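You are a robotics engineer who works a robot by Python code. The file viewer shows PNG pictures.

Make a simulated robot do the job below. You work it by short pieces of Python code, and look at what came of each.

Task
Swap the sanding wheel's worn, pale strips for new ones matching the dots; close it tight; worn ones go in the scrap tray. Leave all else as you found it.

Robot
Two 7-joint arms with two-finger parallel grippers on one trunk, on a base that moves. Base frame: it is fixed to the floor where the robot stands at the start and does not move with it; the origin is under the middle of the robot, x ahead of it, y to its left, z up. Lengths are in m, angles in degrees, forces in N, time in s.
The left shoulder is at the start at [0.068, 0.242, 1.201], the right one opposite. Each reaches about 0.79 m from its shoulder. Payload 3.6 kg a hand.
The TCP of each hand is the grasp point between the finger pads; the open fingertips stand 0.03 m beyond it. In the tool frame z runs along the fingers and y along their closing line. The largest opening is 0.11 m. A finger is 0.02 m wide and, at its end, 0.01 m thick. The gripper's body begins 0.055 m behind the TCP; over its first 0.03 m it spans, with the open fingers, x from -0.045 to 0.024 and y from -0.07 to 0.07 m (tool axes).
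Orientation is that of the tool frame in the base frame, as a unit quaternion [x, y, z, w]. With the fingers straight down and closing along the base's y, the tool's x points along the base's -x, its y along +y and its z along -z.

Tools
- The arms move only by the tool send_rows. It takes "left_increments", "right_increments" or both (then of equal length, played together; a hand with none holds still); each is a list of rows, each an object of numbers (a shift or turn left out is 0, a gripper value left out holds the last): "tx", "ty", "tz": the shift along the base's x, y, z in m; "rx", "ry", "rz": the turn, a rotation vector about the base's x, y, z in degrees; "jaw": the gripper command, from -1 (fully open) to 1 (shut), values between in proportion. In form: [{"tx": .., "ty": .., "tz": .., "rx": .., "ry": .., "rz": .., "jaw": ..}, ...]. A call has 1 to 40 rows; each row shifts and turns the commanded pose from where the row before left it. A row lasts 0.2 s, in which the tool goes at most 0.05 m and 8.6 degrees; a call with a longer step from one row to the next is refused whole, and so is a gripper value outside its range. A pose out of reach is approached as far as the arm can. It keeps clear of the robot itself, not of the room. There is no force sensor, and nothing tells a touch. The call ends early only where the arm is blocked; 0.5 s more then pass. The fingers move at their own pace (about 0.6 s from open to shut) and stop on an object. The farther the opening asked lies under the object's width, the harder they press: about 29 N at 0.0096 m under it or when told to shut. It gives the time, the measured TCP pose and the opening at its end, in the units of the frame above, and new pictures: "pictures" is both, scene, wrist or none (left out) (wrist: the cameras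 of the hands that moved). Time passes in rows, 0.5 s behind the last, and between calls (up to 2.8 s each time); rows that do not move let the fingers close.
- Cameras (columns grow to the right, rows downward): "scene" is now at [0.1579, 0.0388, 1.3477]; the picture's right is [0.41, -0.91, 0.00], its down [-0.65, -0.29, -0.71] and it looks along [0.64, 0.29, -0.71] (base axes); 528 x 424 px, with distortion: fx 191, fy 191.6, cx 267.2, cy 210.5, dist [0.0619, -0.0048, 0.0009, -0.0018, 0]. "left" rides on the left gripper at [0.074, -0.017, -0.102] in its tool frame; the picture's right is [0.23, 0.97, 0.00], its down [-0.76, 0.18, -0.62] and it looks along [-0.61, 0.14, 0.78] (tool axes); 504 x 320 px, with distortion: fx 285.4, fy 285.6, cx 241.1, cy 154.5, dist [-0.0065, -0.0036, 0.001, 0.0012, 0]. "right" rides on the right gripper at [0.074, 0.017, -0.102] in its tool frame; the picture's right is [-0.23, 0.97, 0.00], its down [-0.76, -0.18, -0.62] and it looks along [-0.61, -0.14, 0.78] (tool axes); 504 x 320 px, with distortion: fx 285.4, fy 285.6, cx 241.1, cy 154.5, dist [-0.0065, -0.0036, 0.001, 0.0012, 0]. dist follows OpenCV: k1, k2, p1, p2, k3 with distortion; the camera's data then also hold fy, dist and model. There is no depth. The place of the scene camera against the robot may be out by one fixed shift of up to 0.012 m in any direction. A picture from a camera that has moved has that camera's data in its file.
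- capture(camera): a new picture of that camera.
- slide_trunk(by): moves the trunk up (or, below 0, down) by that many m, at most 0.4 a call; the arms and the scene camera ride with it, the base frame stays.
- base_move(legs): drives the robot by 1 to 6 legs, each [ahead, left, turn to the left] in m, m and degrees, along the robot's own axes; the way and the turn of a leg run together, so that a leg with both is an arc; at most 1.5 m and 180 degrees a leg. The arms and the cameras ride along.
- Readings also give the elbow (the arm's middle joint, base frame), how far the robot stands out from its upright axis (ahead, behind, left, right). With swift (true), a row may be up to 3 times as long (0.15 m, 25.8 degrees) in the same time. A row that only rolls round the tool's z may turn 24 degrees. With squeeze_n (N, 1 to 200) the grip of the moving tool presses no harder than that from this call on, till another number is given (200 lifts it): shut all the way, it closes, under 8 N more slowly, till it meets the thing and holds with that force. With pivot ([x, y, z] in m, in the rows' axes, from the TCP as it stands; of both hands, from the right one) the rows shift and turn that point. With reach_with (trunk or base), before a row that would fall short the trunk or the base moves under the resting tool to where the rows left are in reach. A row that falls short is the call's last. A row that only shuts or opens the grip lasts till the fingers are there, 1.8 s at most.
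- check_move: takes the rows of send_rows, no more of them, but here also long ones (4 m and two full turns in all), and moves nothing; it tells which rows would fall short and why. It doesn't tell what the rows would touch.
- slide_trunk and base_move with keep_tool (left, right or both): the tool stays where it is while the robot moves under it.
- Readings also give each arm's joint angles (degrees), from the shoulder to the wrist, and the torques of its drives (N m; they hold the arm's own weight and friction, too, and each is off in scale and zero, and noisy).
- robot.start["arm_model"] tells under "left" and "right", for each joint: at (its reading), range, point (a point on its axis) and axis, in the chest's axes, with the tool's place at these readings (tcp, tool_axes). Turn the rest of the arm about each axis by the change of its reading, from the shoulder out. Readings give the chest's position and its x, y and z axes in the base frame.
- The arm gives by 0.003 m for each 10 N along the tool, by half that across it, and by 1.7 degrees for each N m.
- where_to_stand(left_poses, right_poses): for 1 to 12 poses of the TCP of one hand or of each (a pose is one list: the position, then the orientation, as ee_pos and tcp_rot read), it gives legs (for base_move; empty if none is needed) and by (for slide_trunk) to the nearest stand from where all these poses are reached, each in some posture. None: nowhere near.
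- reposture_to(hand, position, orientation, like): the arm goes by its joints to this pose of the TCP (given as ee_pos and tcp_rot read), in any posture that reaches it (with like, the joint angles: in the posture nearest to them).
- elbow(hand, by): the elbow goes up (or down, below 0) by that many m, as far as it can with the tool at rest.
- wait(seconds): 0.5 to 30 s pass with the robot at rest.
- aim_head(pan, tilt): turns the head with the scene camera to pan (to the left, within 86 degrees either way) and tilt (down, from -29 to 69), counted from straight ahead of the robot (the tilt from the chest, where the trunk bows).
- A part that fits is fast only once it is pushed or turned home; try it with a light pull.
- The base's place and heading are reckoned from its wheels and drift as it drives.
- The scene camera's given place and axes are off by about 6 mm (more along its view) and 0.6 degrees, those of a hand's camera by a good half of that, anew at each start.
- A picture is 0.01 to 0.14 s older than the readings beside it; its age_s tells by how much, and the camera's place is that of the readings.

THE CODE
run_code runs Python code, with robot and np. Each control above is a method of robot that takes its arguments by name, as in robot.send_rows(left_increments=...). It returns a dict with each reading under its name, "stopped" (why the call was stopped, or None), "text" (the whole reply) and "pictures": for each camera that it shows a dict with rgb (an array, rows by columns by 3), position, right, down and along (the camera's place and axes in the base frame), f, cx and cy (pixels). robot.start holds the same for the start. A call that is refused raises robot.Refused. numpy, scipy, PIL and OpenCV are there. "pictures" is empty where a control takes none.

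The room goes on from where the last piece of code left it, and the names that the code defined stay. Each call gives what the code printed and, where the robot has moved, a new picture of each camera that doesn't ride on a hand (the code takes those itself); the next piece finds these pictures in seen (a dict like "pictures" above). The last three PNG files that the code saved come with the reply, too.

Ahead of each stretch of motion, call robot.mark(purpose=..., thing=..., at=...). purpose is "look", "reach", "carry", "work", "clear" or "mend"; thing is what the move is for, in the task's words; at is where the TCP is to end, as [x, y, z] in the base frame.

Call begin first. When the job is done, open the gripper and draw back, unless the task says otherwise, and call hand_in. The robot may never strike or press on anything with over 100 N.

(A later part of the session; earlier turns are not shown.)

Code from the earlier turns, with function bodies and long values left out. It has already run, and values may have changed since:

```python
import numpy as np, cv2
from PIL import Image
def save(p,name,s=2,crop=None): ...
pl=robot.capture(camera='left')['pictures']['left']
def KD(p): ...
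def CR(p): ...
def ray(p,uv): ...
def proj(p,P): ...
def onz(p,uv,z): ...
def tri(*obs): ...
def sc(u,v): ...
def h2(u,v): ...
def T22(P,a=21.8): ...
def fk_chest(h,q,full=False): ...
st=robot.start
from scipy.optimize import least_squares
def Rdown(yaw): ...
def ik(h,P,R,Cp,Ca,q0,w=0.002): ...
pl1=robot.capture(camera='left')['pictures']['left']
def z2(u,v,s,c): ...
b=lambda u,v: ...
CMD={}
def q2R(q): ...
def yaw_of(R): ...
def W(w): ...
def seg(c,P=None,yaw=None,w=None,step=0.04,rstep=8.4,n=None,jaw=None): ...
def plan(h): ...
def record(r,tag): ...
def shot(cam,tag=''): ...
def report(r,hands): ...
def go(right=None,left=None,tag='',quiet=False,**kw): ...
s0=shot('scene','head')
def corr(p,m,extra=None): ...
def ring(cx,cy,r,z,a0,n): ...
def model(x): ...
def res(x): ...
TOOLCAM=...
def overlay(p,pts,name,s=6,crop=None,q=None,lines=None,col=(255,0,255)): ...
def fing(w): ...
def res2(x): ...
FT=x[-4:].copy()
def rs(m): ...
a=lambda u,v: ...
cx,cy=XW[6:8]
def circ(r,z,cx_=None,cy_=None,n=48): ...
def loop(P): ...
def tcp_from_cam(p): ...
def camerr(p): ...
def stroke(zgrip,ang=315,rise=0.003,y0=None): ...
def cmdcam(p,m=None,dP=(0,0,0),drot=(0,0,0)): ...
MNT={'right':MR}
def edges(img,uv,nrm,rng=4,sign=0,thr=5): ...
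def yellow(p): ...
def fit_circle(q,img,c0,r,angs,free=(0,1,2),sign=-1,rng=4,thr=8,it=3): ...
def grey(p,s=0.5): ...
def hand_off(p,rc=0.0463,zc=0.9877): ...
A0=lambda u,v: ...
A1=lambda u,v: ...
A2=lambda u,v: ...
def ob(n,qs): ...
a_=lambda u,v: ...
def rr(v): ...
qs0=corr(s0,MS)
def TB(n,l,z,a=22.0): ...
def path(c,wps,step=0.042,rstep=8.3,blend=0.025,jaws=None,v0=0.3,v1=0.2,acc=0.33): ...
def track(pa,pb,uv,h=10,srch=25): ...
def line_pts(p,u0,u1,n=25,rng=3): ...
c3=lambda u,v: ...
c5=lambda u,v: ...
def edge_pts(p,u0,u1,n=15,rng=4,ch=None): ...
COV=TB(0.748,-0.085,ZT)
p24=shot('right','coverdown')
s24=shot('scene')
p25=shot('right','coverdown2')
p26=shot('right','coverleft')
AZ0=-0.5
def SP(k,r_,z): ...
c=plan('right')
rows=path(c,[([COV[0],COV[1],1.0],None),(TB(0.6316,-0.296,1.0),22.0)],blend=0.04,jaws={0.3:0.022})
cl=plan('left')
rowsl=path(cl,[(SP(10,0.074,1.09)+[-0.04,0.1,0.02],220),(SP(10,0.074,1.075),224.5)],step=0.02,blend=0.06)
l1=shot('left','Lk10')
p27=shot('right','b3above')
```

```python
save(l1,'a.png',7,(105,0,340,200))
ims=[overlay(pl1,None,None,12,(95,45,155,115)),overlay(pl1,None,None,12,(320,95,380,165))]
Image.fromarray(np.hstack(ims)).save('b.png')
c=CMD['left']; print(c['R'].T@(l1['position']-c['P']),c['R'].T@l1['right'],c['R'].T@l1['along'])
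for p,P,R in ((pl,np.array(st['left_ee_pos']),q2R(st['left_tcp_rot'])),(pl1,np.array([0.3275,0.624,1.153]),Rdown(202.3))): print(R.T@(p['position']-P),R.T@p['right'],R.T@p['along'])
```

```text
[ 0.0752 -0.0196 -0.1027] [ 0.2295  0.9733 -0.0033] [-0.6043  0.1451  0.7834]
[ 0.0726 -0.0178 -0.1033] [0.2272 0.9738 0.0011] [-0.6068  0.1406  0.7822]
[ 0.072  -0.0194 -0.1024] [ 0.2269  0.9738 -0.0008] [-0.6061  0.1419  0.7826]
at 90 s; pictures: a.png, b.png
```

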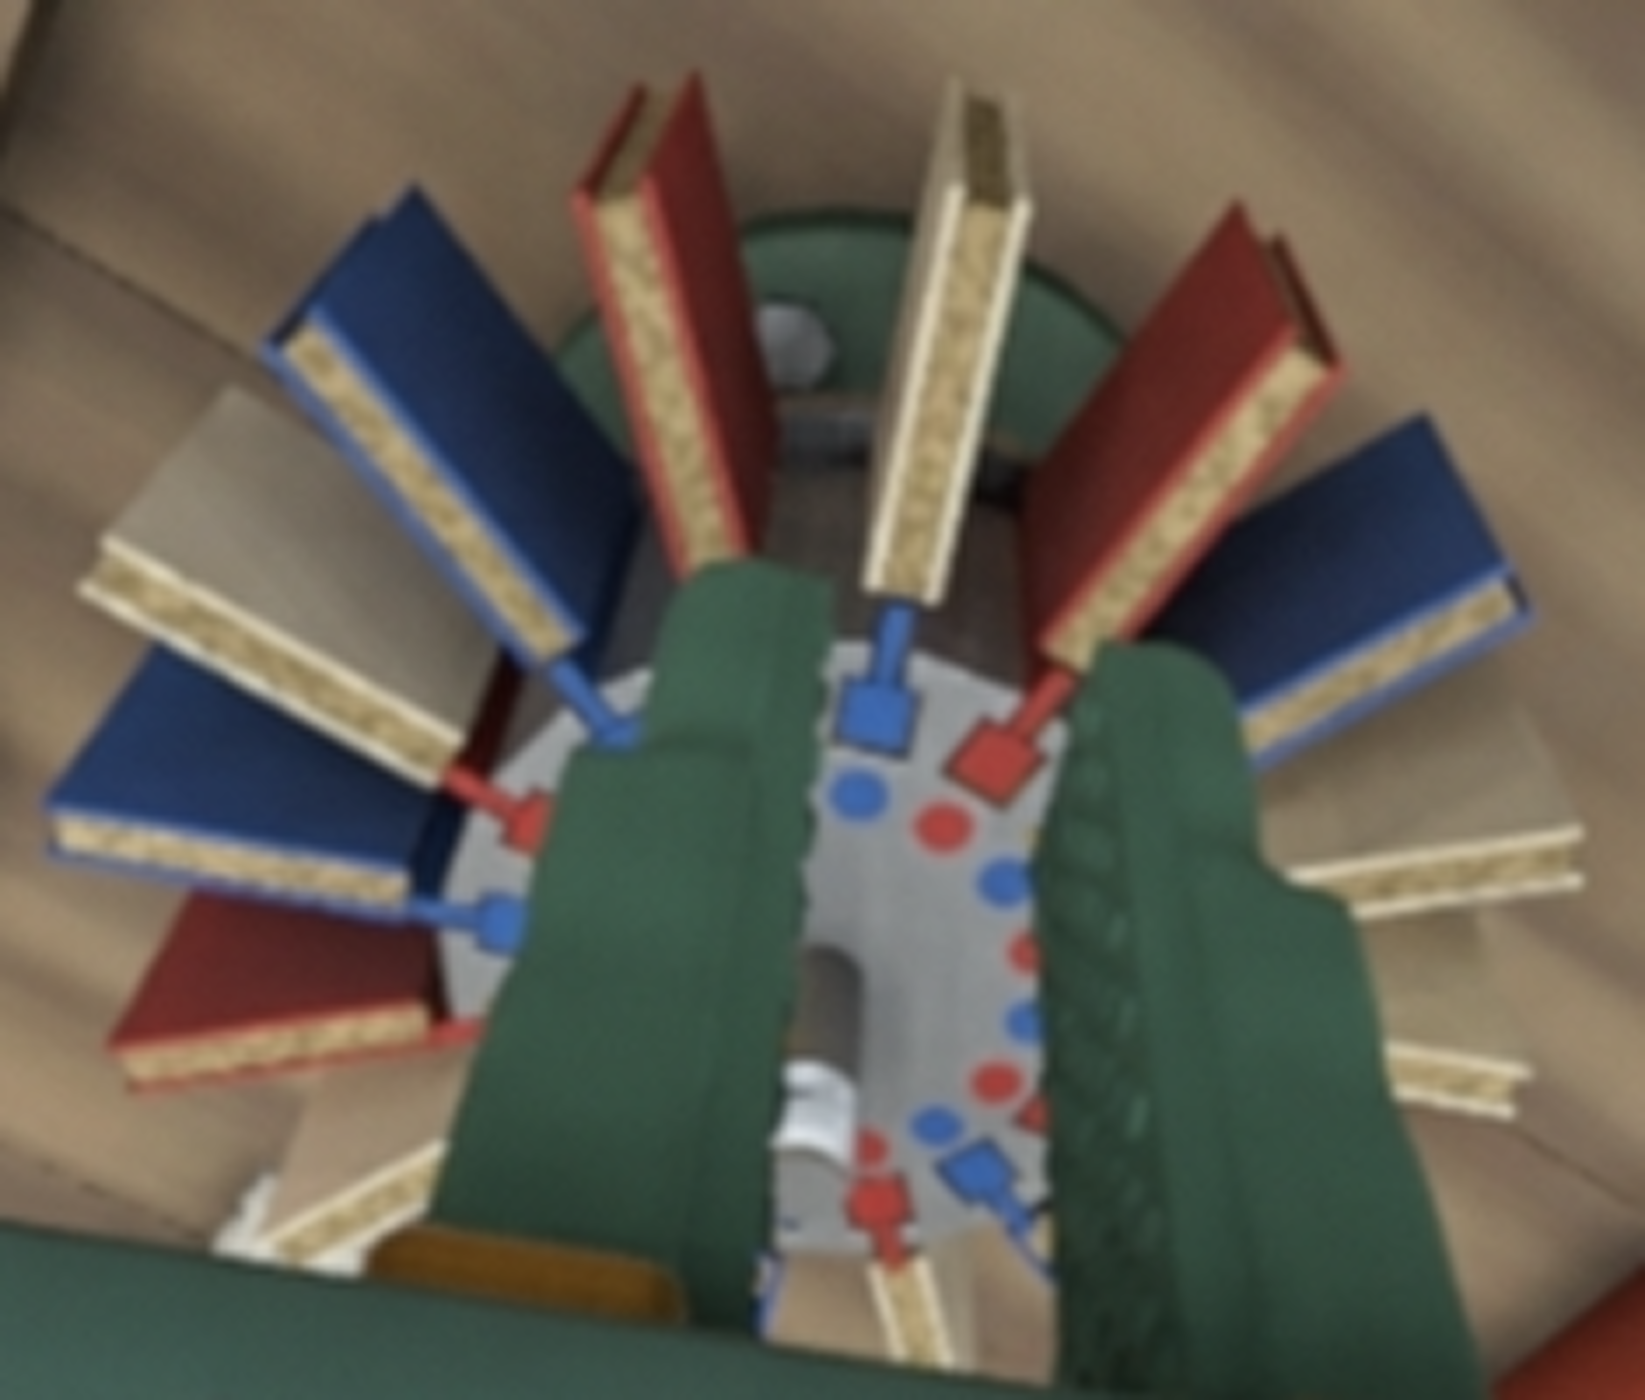

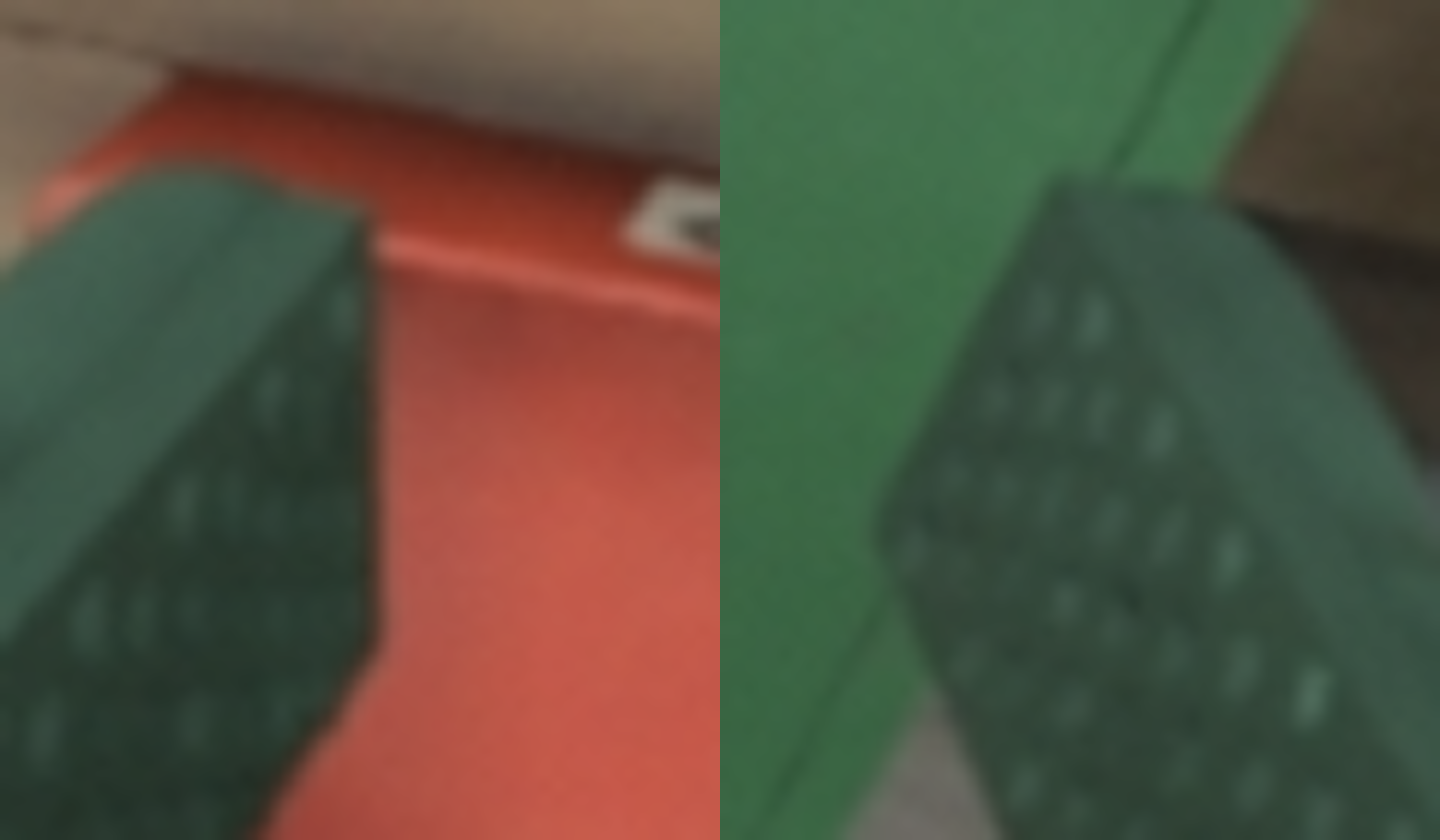

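```python
tl=dict(position=np.array([0.0741,-0.0172,-0.1019]),right=np.array([0.227,0.9739,0.0]),along=np.array([-0.606,0.1415,0.7827])); tl['down']=np.cross(tl['along'],tl['right']); tl.update({k:l1[k] for k in('f','fy','cx','cy','dist')}); TOOLCAM['left']=tl
Z=lambda u,v:z2(u,v,7,(105,0))
TL={10:(992,193),11:(614,185),12:(287,333),13:(93,563),14:(47,825),15:(120,1068),9:(1318,348),8:(1520,592),7:(1583,855),6:(1523,1092)}
DL={10:(859,795),9:(943,827),4:(937,1126),5:(996,1083)}; BL={10:(874,715),9:(995,762),3:(878,1203),4:(979,1174)}
FL=[(0.0174,1,-1,Z(833,582)),(0.0174,1,1,Z(1100,645)),(0.0174,-1,1,Z(1033,870)),(0.11,1,-1,z2(372,208,12,(95,45))),(0.11,-1,-1,z2(385,650,12,(95,45))),(0.11,1,1,z2(334,174,12,(320,95))),(0.11,-1,1,z2(153,530,12,(320,95)))]
def rl(v):
    m=v[:6]; q=cmdcam(l1,m,v[6:9]/1000,v[9:12]); rd,rb_,zh,rt=v[12:16]
    o=[((proj(q,[SP(k,rt,0.9793) for k in TL])-np.array([Z(*u) for u in TL.values()]))/0.5).ravel(),
       ((proj(q,[SP(k,rd,zh) for k in DL])-np.array([Z(*u) for u in DL.values()]))/0.25).ravel(),
       ((proj(q,[SP(k,rb_,zh) for k in BL])-np.array([Z(*u) for u in BL.values()]))/0.35).ravel()]
    P=np.array([[sx*FT[0],sy*(w/2+FT[2]),FT[1]] for w,sx,sy,_ in FL])
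    o+=[((proj(corr(tl,m),P)-np.array([f_[3] for f_ in FL]))/0.4).ravel(),m[:3]/3,m[3:]/0.4,v[6:9]/1.5,v[9:12]/0.2,[(rt-0.0934)/0.0003]]
    return np.concatenate(o)
s=least_squares(rl,np.r_[np.zeros(12),0.027,0.037,0.98,0.0934],x_scale='jac'); print(s.x,np.sqrt(np.diag(np.linalg.inv(s.jac.T@s.jac))),np.sqrt(np.mean(s.fun**2)),np.round(s.fun,1),sep='\n')
MNT['left']=s.x[:6].copy(); offL=s.x[6:9].copy()
```

```text
[ 1.5437  8.1329 -2.3198 -0.2189 -0.1354  0.1941 -0.2542 -1.1422 -0.5607
 -0.0026 -0.0126 -0.319   0.0273  0.0376  0.9827  0.0934]
[0.5564 0.6668 0.2723 0.2581 0.194  0.1021 0.4285 0.4689 0.7129 0.1758
 0.1736 0.1179 0.0002 0.0002 0.0003 0.0003]
0.733966751744922
[-0.6  0.5 -0.6  0.3  0.4 -2.   0.3 -0.2 -0.4  0.6 -0.4 -0.  -0.   0.1
  0.3 -0.1 -0.6  0.4 -0.8  0.2  0.  -0.2  0.4 -0.1 -0.1 -0.4  0.3 -0.9
  1.   0.7  0.1  0.4 -0.3  0.7 -0.1  0.5 -0.4  0.7 -0.3 -1.6 -0.2 -1.8
  0.3  1.4 -0.3  0.1  1.   0.9  0.   0.3  0.5  2.7 -0.8 -0.5 -0.3  0.5
 -0.2 -0.8 -0.4 -0.  -0.1 -1.6 -0.1]
at 90 s; pictures: none, as the robot has not moved
```

```python
OFF={'left':np.array([-0.0002,-0.0009,0.0]),'right':np.array([-0.0008,0.0001,0.0015])}
ZG=0.9826
robot.mark(purpose='reach',thing='worn strip',at=list(SP(10,0.074,ZG)))
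c=plan('left'); G=SP(10,0.074,ZG)-OFF['left']
rows=path(c,[(G+[0,0,0.03],224.7),(G,224.7)],step=0.025)+seg(c)
r=go(left=(c,rows),tag='L at k10'); l2=shot('left','Latk10')
def striplines(ks,z=0.9793):
    L=[]
    for k in ks:
        a_=np.radians(AZ0+22.5*k); tv=np.array([-np.sin(a_),np.cos(a_),0])*0.0037
        L.append(loop(np.array([SP(k,0.052,z)+tv,SP(k,0.0934,z)+tv,SP(k,0.0934,z)-tv,SP(k,0.052,z)-tv])))
    return L
overlay(l2,None,'a.png',3,None,cmdcam(l2,dP=OFF['left']),striplines([8,9,10,11,12]))
```

```text
left pos [0.4949, 0.2395, 0.984] err mm [ 0.7 -1.7  1.4] rot err [ 0.06  0.15 -0.14] w 0.0174 
   q [96.2, 9.7, -93.7, 104.8, 120.7, -104.7, 150.6] tau [12.27, -0.62, 10.34, 0.12, 0.0, 0.05, 0.04]
t 92.2 stopped None chest [0.176, 0.1346, 1.2022]
at 92 s; pictures: scene, a.png
```

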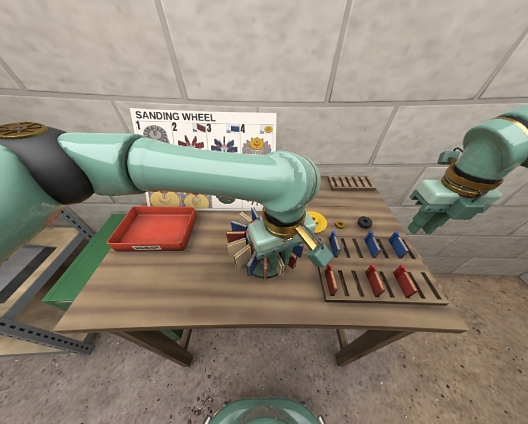

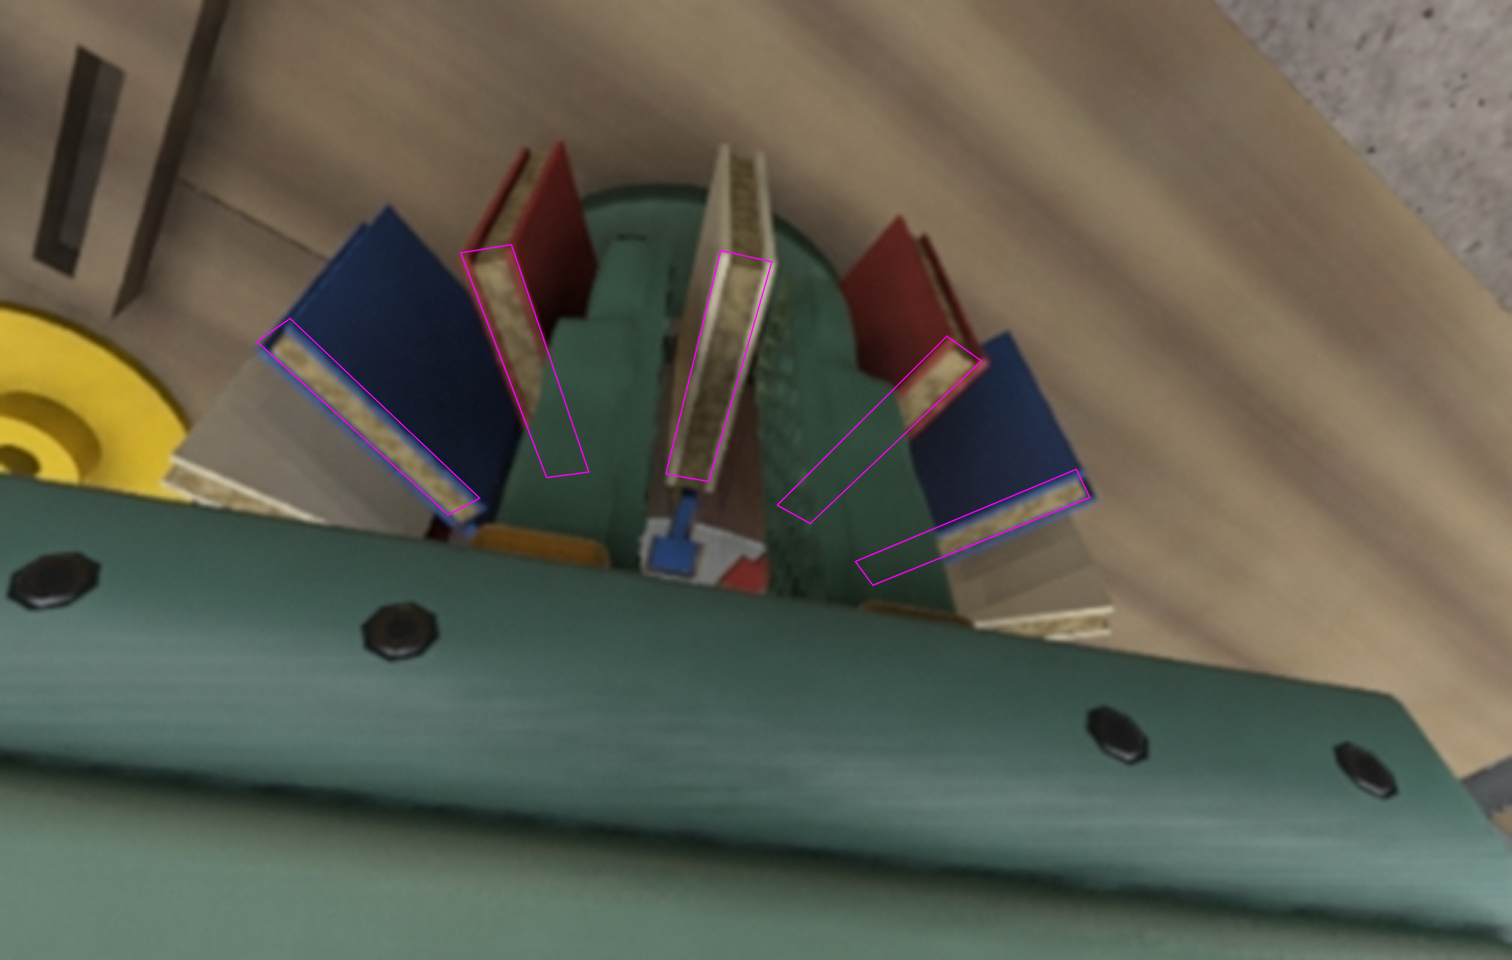

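```python
robot.mark(purpose='work',thing='worn strip (pull out)',at=list(SP(10,0.074,ZG+0.068)))
c=plan('left'); P=c['P'].copy(); rows=seg(c,jaw=1.)+seg(c,P+[0,0,0.008],step=0.004)+seg(c,P+[0,0,0.02],step=0.006)
r=go(left=(c,rows),tag='L pull k10'); l3=shot('left','Lpullk10')
overlay(l3,None,'a.png',3,None,cmdcam(l3,dP=OFF['left']),striplines([8,9,11,12]))
```

```text
left pos [0.4929, 0.2408, 1.0026] err mm [-1.3 -0.4  0. ] rot err [-0.04  0.11 -0.03] w 0.0068 
   q [98.4, 10.0, -92.1, 105.3, 124.2, -106.6, 151.6] tau [12.1, -0.45, 10.0, -0.14, -0.04, 0.05, 0.01]
t 93.8 stopped None chest [0.1758, 0.1346, 1.2022]
at 94 s; pictures: scene, a.png
```

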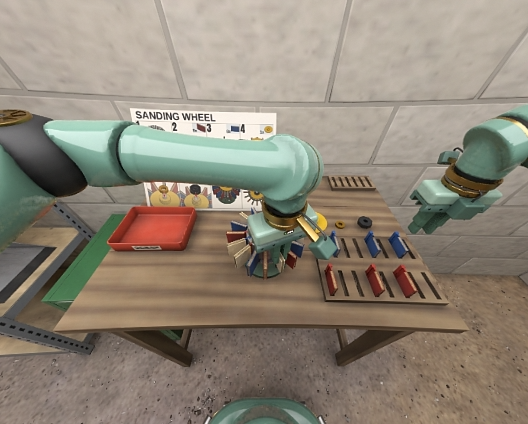

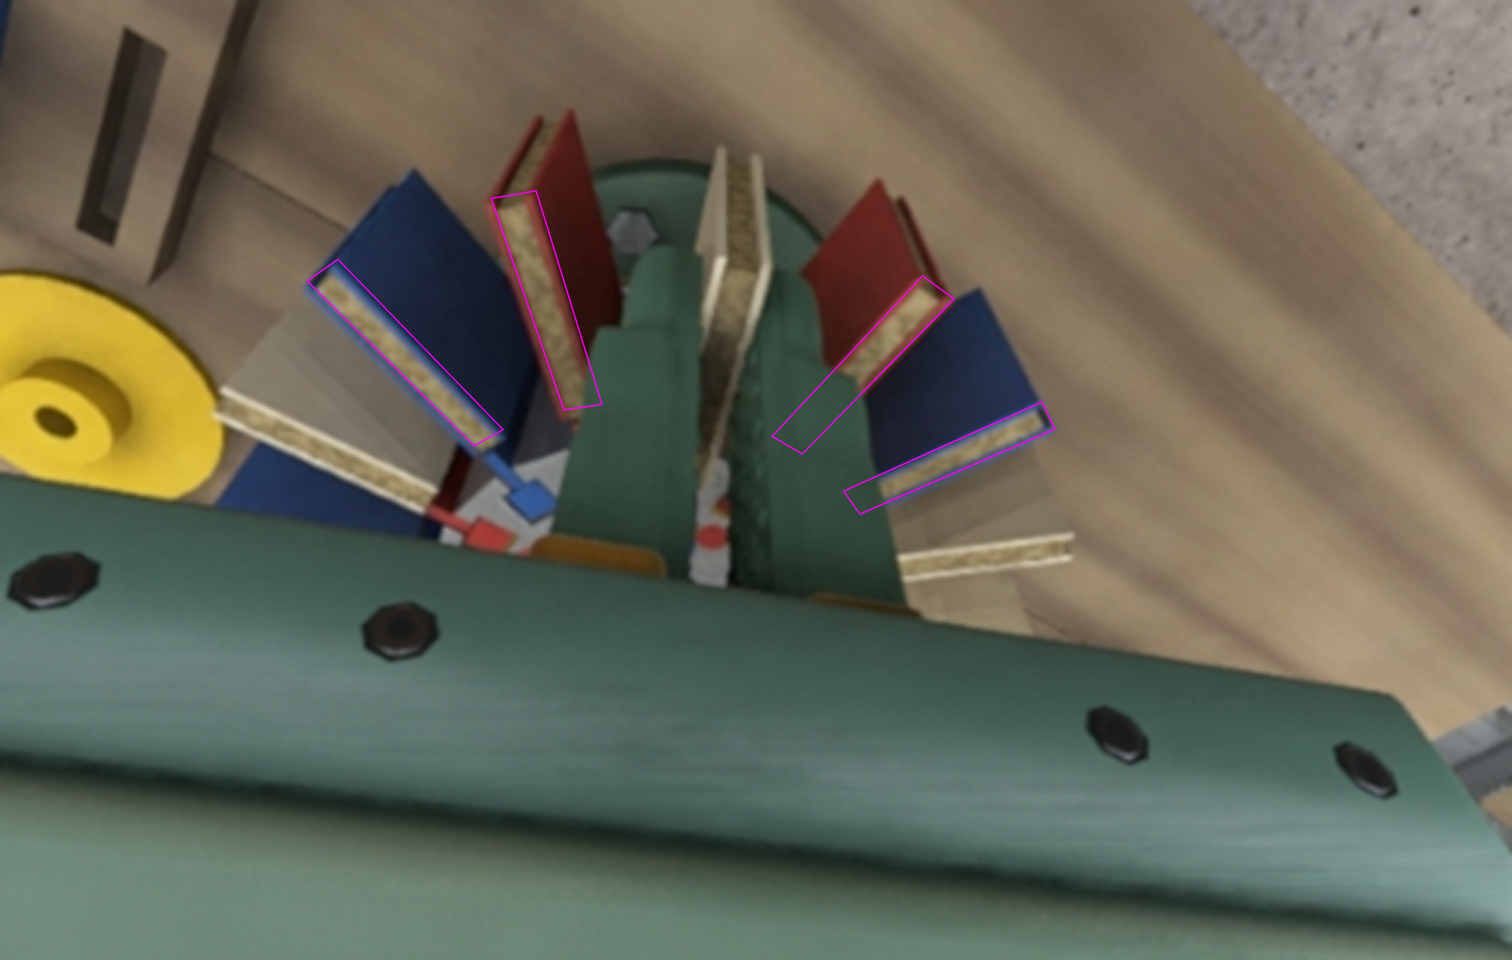

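```python
q=cmdcam(l2,dP=OFF['left'])
s=least_squares(lambda z:proj(q,SP(10,0.0934,z[0]))[0]-c3(743,149),[0.93]); print('strip bottom',s.x,s.fun)
save(s0,'a.png',12,(100,195,205,260)); save(pl1,'b.png',7,(90,40,255,175))
```

```text
strip bottom [0.9348] [-0.6457  0.0293]
at 94 s; pictures: a.png, b.png
```

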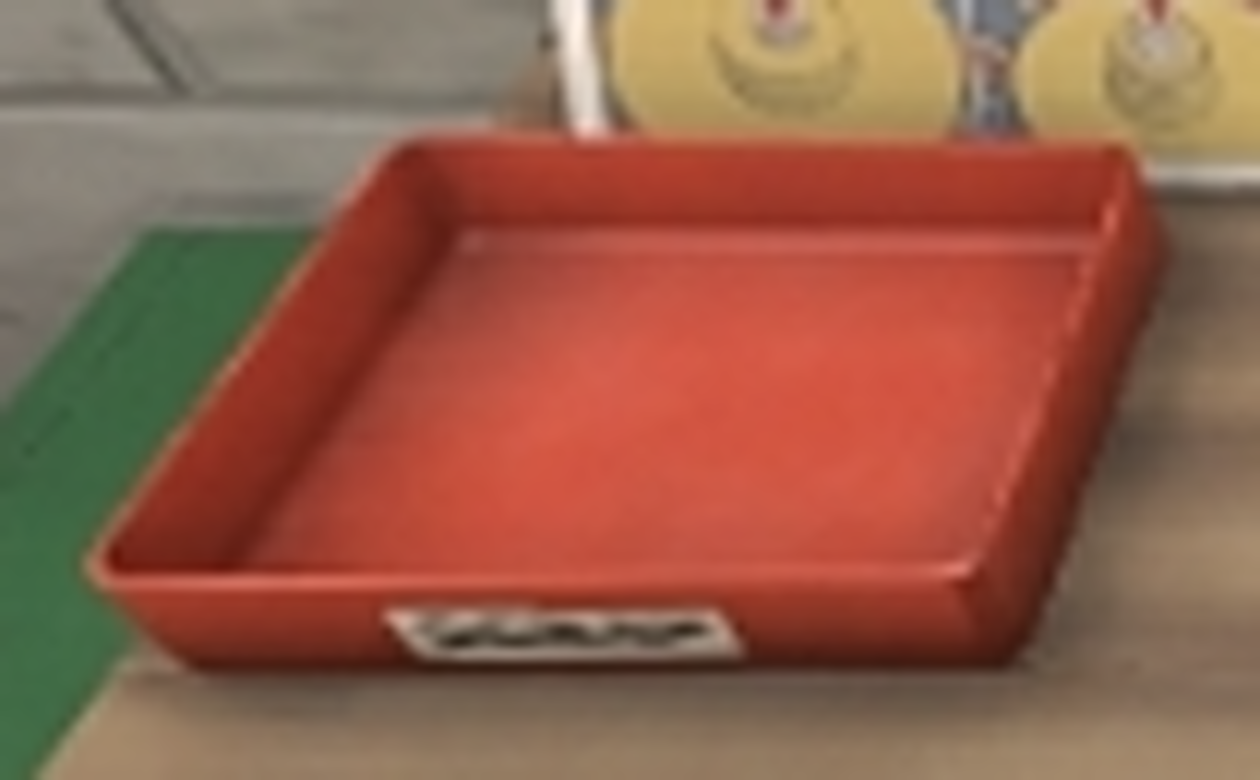

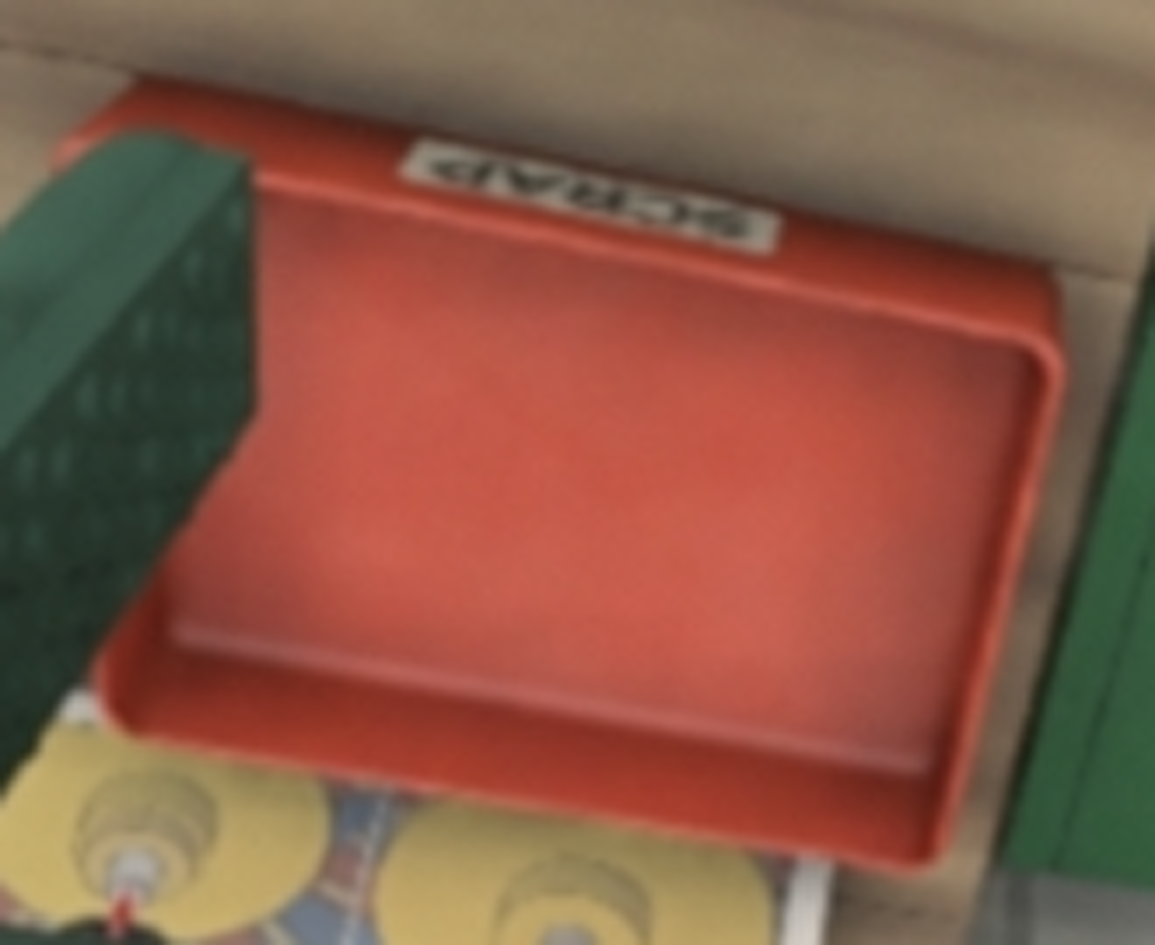

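```python
pl1['cam']='left'; pl1['log']=0; ql=cmdcam(pl1,dP=OFF['left'])
a1=lambda u,v:z2(u,v,12,(100,195)); a2=lambda u,v:z2(u,v,7,(90,40))
for n,u,v in [('rim near L',(92,570),(1052,350)),('rim far L',(405,142),(935,865)),('rim far R',(1128,148),(108,718)),('floor far L',(465,232),(928,770)),('label',(388,613),(775,256)),('label',(745,655),(415,140))]:
    P,e=tri((qs0,a1(*u)),(ql,a2(*v))); print(n,T22(P,22),e)
print('rim near R',T22(onz(qs0,a1(970,572),0.908),22))
```

```text
rim near L [0.6355 0.477  0.9112] [array([-0.5,  0.8]), array([-0.7,  1.4])]
rim far L [0.7718 0.4805 0.9071] [array([-0.2,  0.9]), array([-0.6,  1.6])]
rim far R [0.7685 0.2952 0.9105] [array([-0.1,  0.8]), array([-0.6,  1.6])]
floor far L [0.7665 0.4762 0.8787] [array([-0.3,  0.9]), array([-0.6,  1.6])]
label [0.6344 0.4224 0.897 ] [array([-0.3,  0.5]), array([-0.4,  0.9])]
label [0.6329 0.3508 0.8825] [array([-0.1,  0.3]), array([-0.2,  0.6])]
rim near R [0.6384 0.2947 0.908 ]
at 94 s; pictures: none, as the robot has not moved
```

```python
def to_tray(n,l,inside,yaw=112.,zrel=0.9255):
    c=plan('left'); P=c['P'].copy(); T=TB(n,l+(-0.010 if inside else 0.010),zrel)
    rows=seg(c,[P[0],P[1],1.042],step=0.014)
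    mid=P+(T-P)*0.55; mid[2]=1.085
    rows+=path(c,[([P[0],P[1],1.088],None),(mid,c['yaw']+(yaw-c['yaw'])*0.55),([T[0],T[1],1.03],yaw),(T+[0,0,0.008],None)],blend=0.035,v0=0.5)+seg(c,T,step=0.004)+seg(c)
    return c,rows,T
c,rows,T=to_tray(0.74,0.43,False); print(len(rows),robot.check_move(left_increments=rows)['text'])
robot.mark(purpose='carry',thing='worn strip to the scrap tray',at=list(T))
r=go(left=(c,rows),tag='L tray1'); l4=shot('left','tray1'); s28=shot('scene')
save(l4,'a.png',2); save(s28,'b.png',6,(90,150,330,300))
```

```text
25 every row is in reach
left pos [0.5193, 0.6843, 0.9259] err mm [-2.  -0.9  0.4] rot err [-0.16 -0.03  0.02] w 0.0068 
   q [63.6, 38.9, -41.0, 67.6, 100.4, -126.6, -31.5] tau [13.47, 3.54, 7.57, 2.38, -0.11, 0.05, 0.0]
t 98.9 stopped None chest [0.1761, 0.1349, 1.2018]
at 99 s; pictures: scene, a.png, b.png
```

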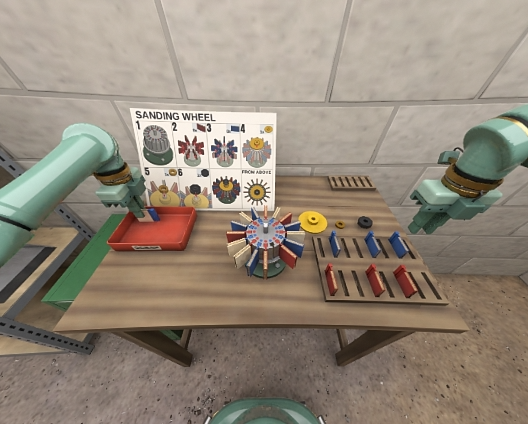

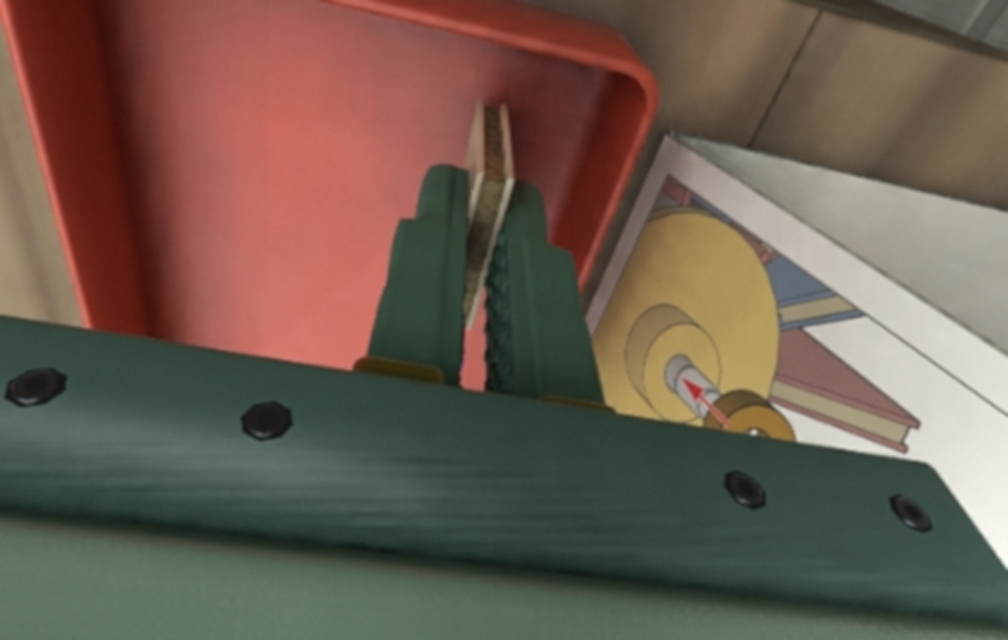

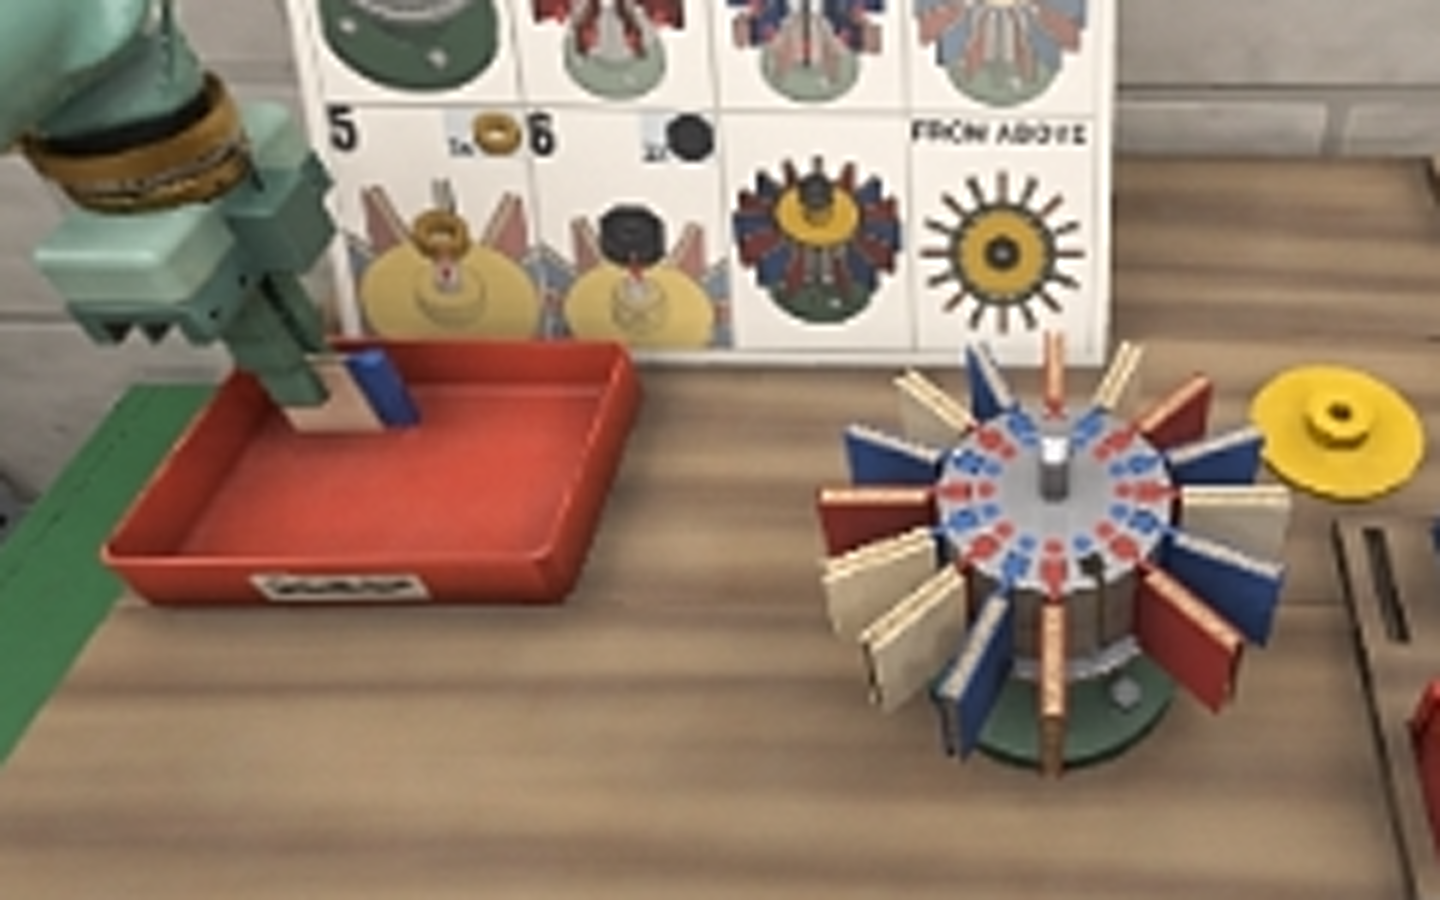

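```python
def release_tray(dz=0.0):
    c=plan('left'); P=c['P'].copy(); robot.mark(purpose='clear',thing='worn strip in the scrap tray',at=list(P+[0,0,0.04]))
    rows=(seg(c,P+[0,0,dz]) if dz else [])+seg(c,w=0.0172)+seg(c,P+[0,0,0.035],step=0.018)
    r=go(left=(c,rows),tag='L released',quiet=True); return shot('left','released')
def to_strip(k,yaw):
    c=plan('left'); P=c['P'].copy(); G=SP(k,0.074,ZG)-OFF['left']
    robot.mark(purpose='reach',thing='worn strip',at=list(SP(k,0.074,ZG)))
    mid=P+(G-P)*0.45; mid[2]=1.065
    rows=path(c,[([P[0],P[1],1.01],None),(mid,c['yaw']+(yaw-c['yaw'])*0.5),([G[0],G[1],1.065],yaw),([G[0],G[1],1.02],None)],blend=0.03,v0=0.5,v1=0.3)+seg(c,G,step=0.013)+seg(c)
    ck=robot.check_move(left_increments=rows)['text']
    if 'every row' not in ck: print(ck); return
    r=go(left=(c,rows),tag='L at k%d'%k); p=shot('left','Lat%d'%k)
    overlay(p,None,'a.png',2.5,None,cmdcam(p,dP=OFF['left']),striplines([(k+j)%16 for j in(-1,0,1)])); return p
l5=release_tray(-0.003); save(l5,'b.png',2)
l6=to_strip(7,157.2)
```

```text
left pos [0.4775, 0.32, 0.9827] err mm [-1.4 -2.   0.1] rot err [-0.09  0.13 -0.16] w 0.0168 
   q [86.7, 24.1, -83.0, 113.4, 121.7, -118.3, 83.1] tau [11.7, -0.05, 9.87, 0.7, -0.13, 0.05, -0.03]
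t 104.1 stopped None chest [0.1762, 0.1348, 1.2019]
at 104 s; pictures: scene, b.png, a.png
```

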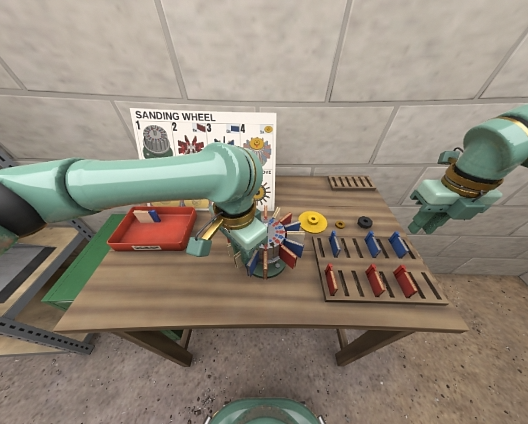

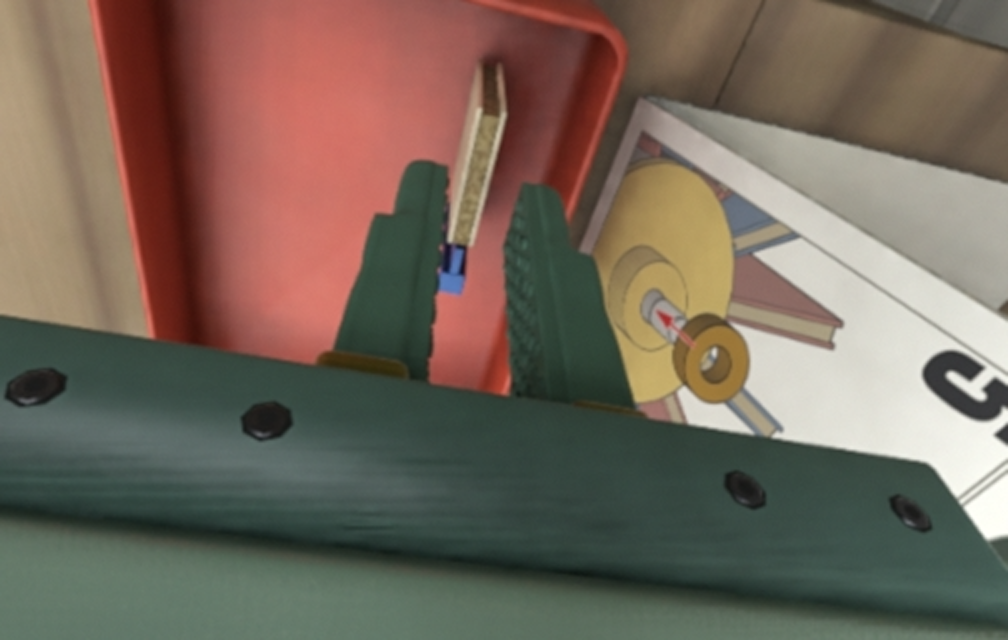

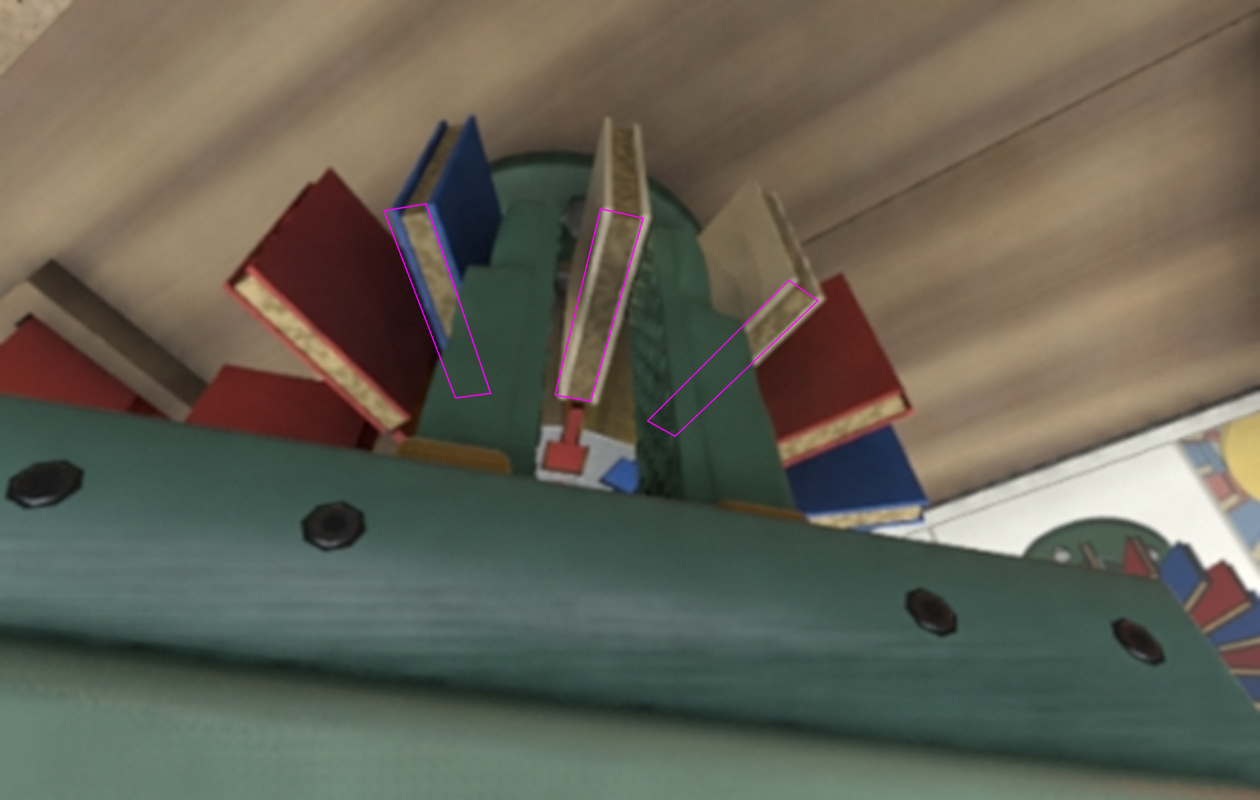

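```python
def pull(k):
    robot.mark(purpose='work',thing='worn strip (pull out)',at=list(SP(k,0.074,ZG+0.02)))
    c=plan('left'); P=c['P'].copy(); rows=seg(c,jaw=1.)+seg(c,P+[0,0,0.008],step=0.004)+seg(c,P+[0,0,0.022],step=0.007)
    r=go(left=(c,rows),tag='L pull k%d'%k,quiet=True); p=shot('left','Lpull%d'%k)
    ok=r['stopped'] is None and 0.005<r['left_width']<0.009 and abs(r['left_ee_pos'][2]-c['P'][2])<0.003
    print('pull',k,r['left_width'],round(r['left_ee_pos'][2]-c['P'][2],4),r['left_joint torques'],ok); return ok,p
def scrap(k,n,l,inside,yaw=112.):
    ok,p=pull(k)
    if not ok: save(p,'a.png',2); return False
    c,rows,T=to_tray(n,l,inside,yaw,0.9228); ck=robot.check_move(left_increments=rows)['text']
    if 'every row' not in ck: print(ck); return False
    robot.mark(purpose='carry',thing='worn strip to the scrap tray',at=list(T))
    r=go(left=(c,rows),tag='L tray'); save(shot('scene'),'c.png',5,(90,170,330,300))
    if r['stopped'] or r['left_width']<0.005: return False
    save(release_tray(),'b.png',2); return True
if scrap(7,0.74,0.345,False): l7=to_strip(6,134.7)
```

```text
pull 7 0.0069 0.0008 [11.4, 0.27, 9.78, 0.62, 0.36, 0.05, -0.02] True
left pos [0.5526, 0.606, 0.9222] err mm [-0.5 -0.4 -0.6] rot err [ 0.03  0.25 -0.14] w 0.0069 
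   q [64.6, 33.0, -46.6, 73.0, 102.1, -128.3, -18.7] tau [13.85, 1.86, 8.02, 2.35, -0.17, 0.08, 0.0]
t 109.6 stopped None chest [0.1761, 0.1348, 1.2019]
left pos [0.4953, 0.3462, 0.983] err mm [0.2 0.3 0.4] rot err [-0.21  0.09 -0.09] w 0.0168 
   q [81.9, 25.8, -77.1, 109.7, 122.2, -124.5, 57.2] tau [12.43, -0.66, 9.93, 0.63, 0.07, -0.01, -0.04]
t 114.4 stopped None chest [0.1764, 0.135, 1.2045]
at 114 s; pictures: scene, c.png, b.png, a.png
```

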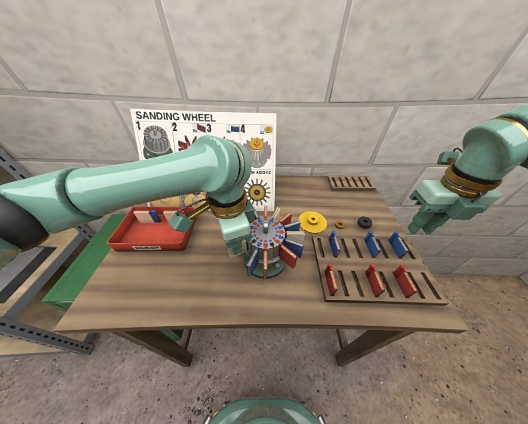

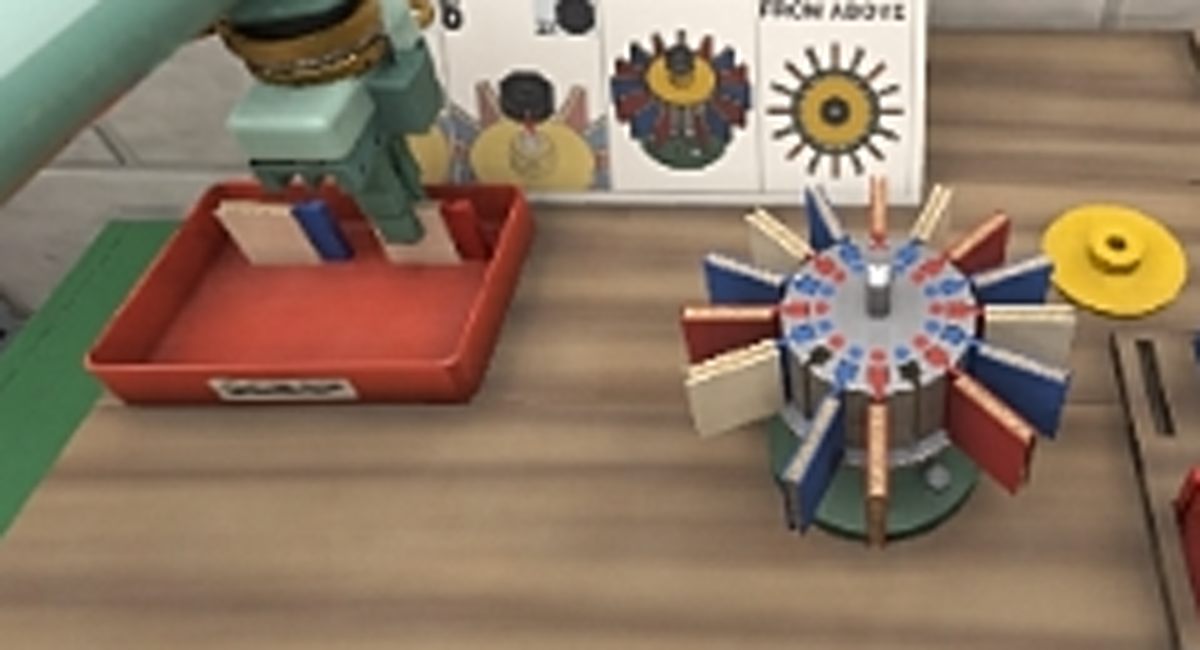

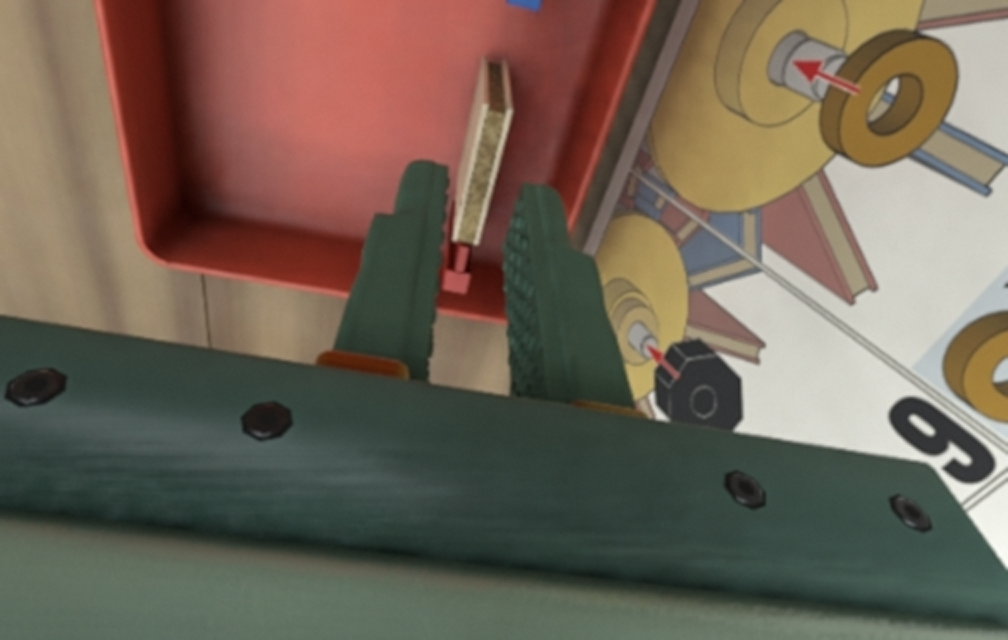

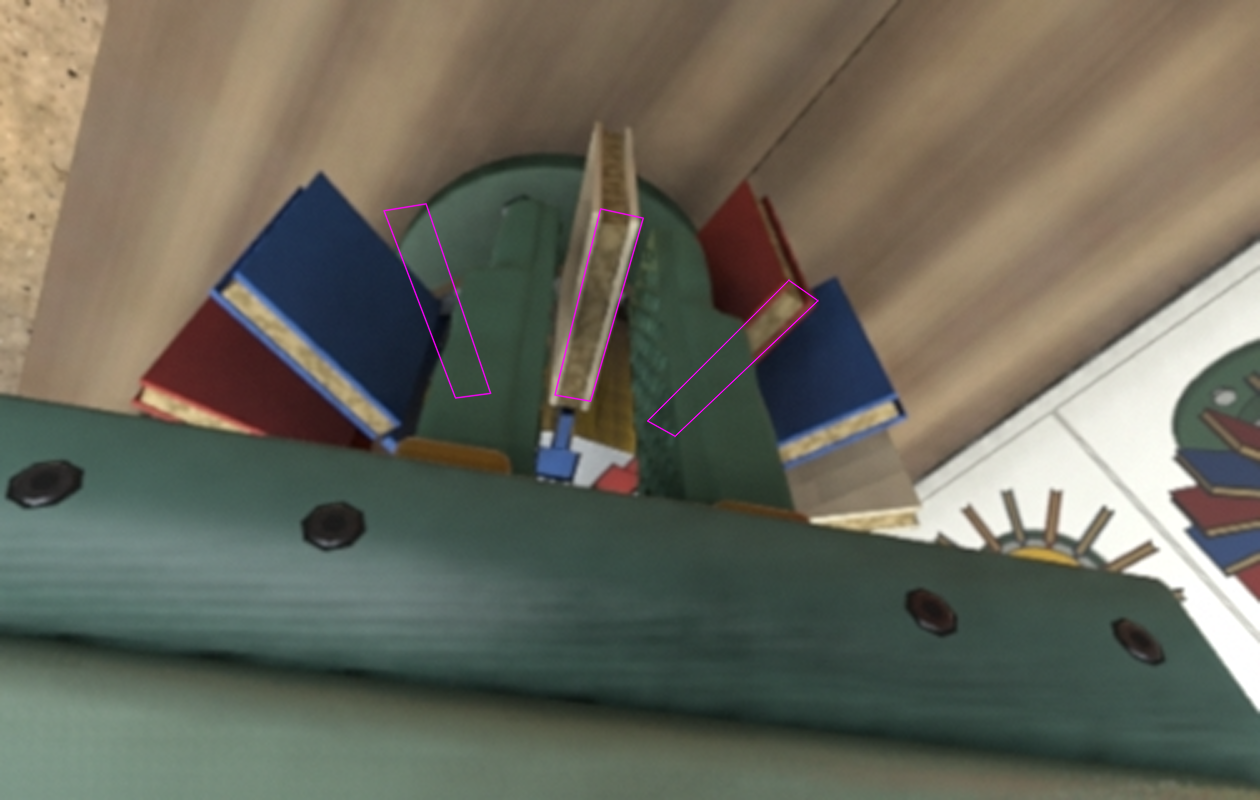

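```python
if scrap(6,0.704,0.43,False): l8=to_strip(3,67.2)
```

```text
pull 6 0.0068 -0.0004 [11.81, 0.01, 9.62, 0.33, 0.04, -0.01, -0.02] True
left pos [0.4877, 0.6721, 0.9245] err mm [-0.2  0.4  1.7] rot err [0.06 0.1  0.02] w 0.0068 
   q [60.6, 46.8, -45.7, 79.5, 105.8, -123.6, -26.4] tau [12.6, 3.47, 8.48, 1.7, -0.12, -0.06, 0.01]
t 120.3 stopped None chest [0.1764, 0.1351, 1.2045]
left pos [0.5751, 0.3589, 0.9824] err mm [-0.8 -2.3 -0.2] rot err [-0.1  -0.06  0.05] w 0.0168 
   q [77.4, 15.6, -66.9, 87.9, 118.7, -133.8, -20.1] tau [13.56, -0.67, 8.77, 1.48, -0.11, 0.04, 0.05]
t 124.9 stopped None chest [0.1767, 0.1352, 1.204]
at 125 s; pictures: scene, c.png, b.png, a.png
```

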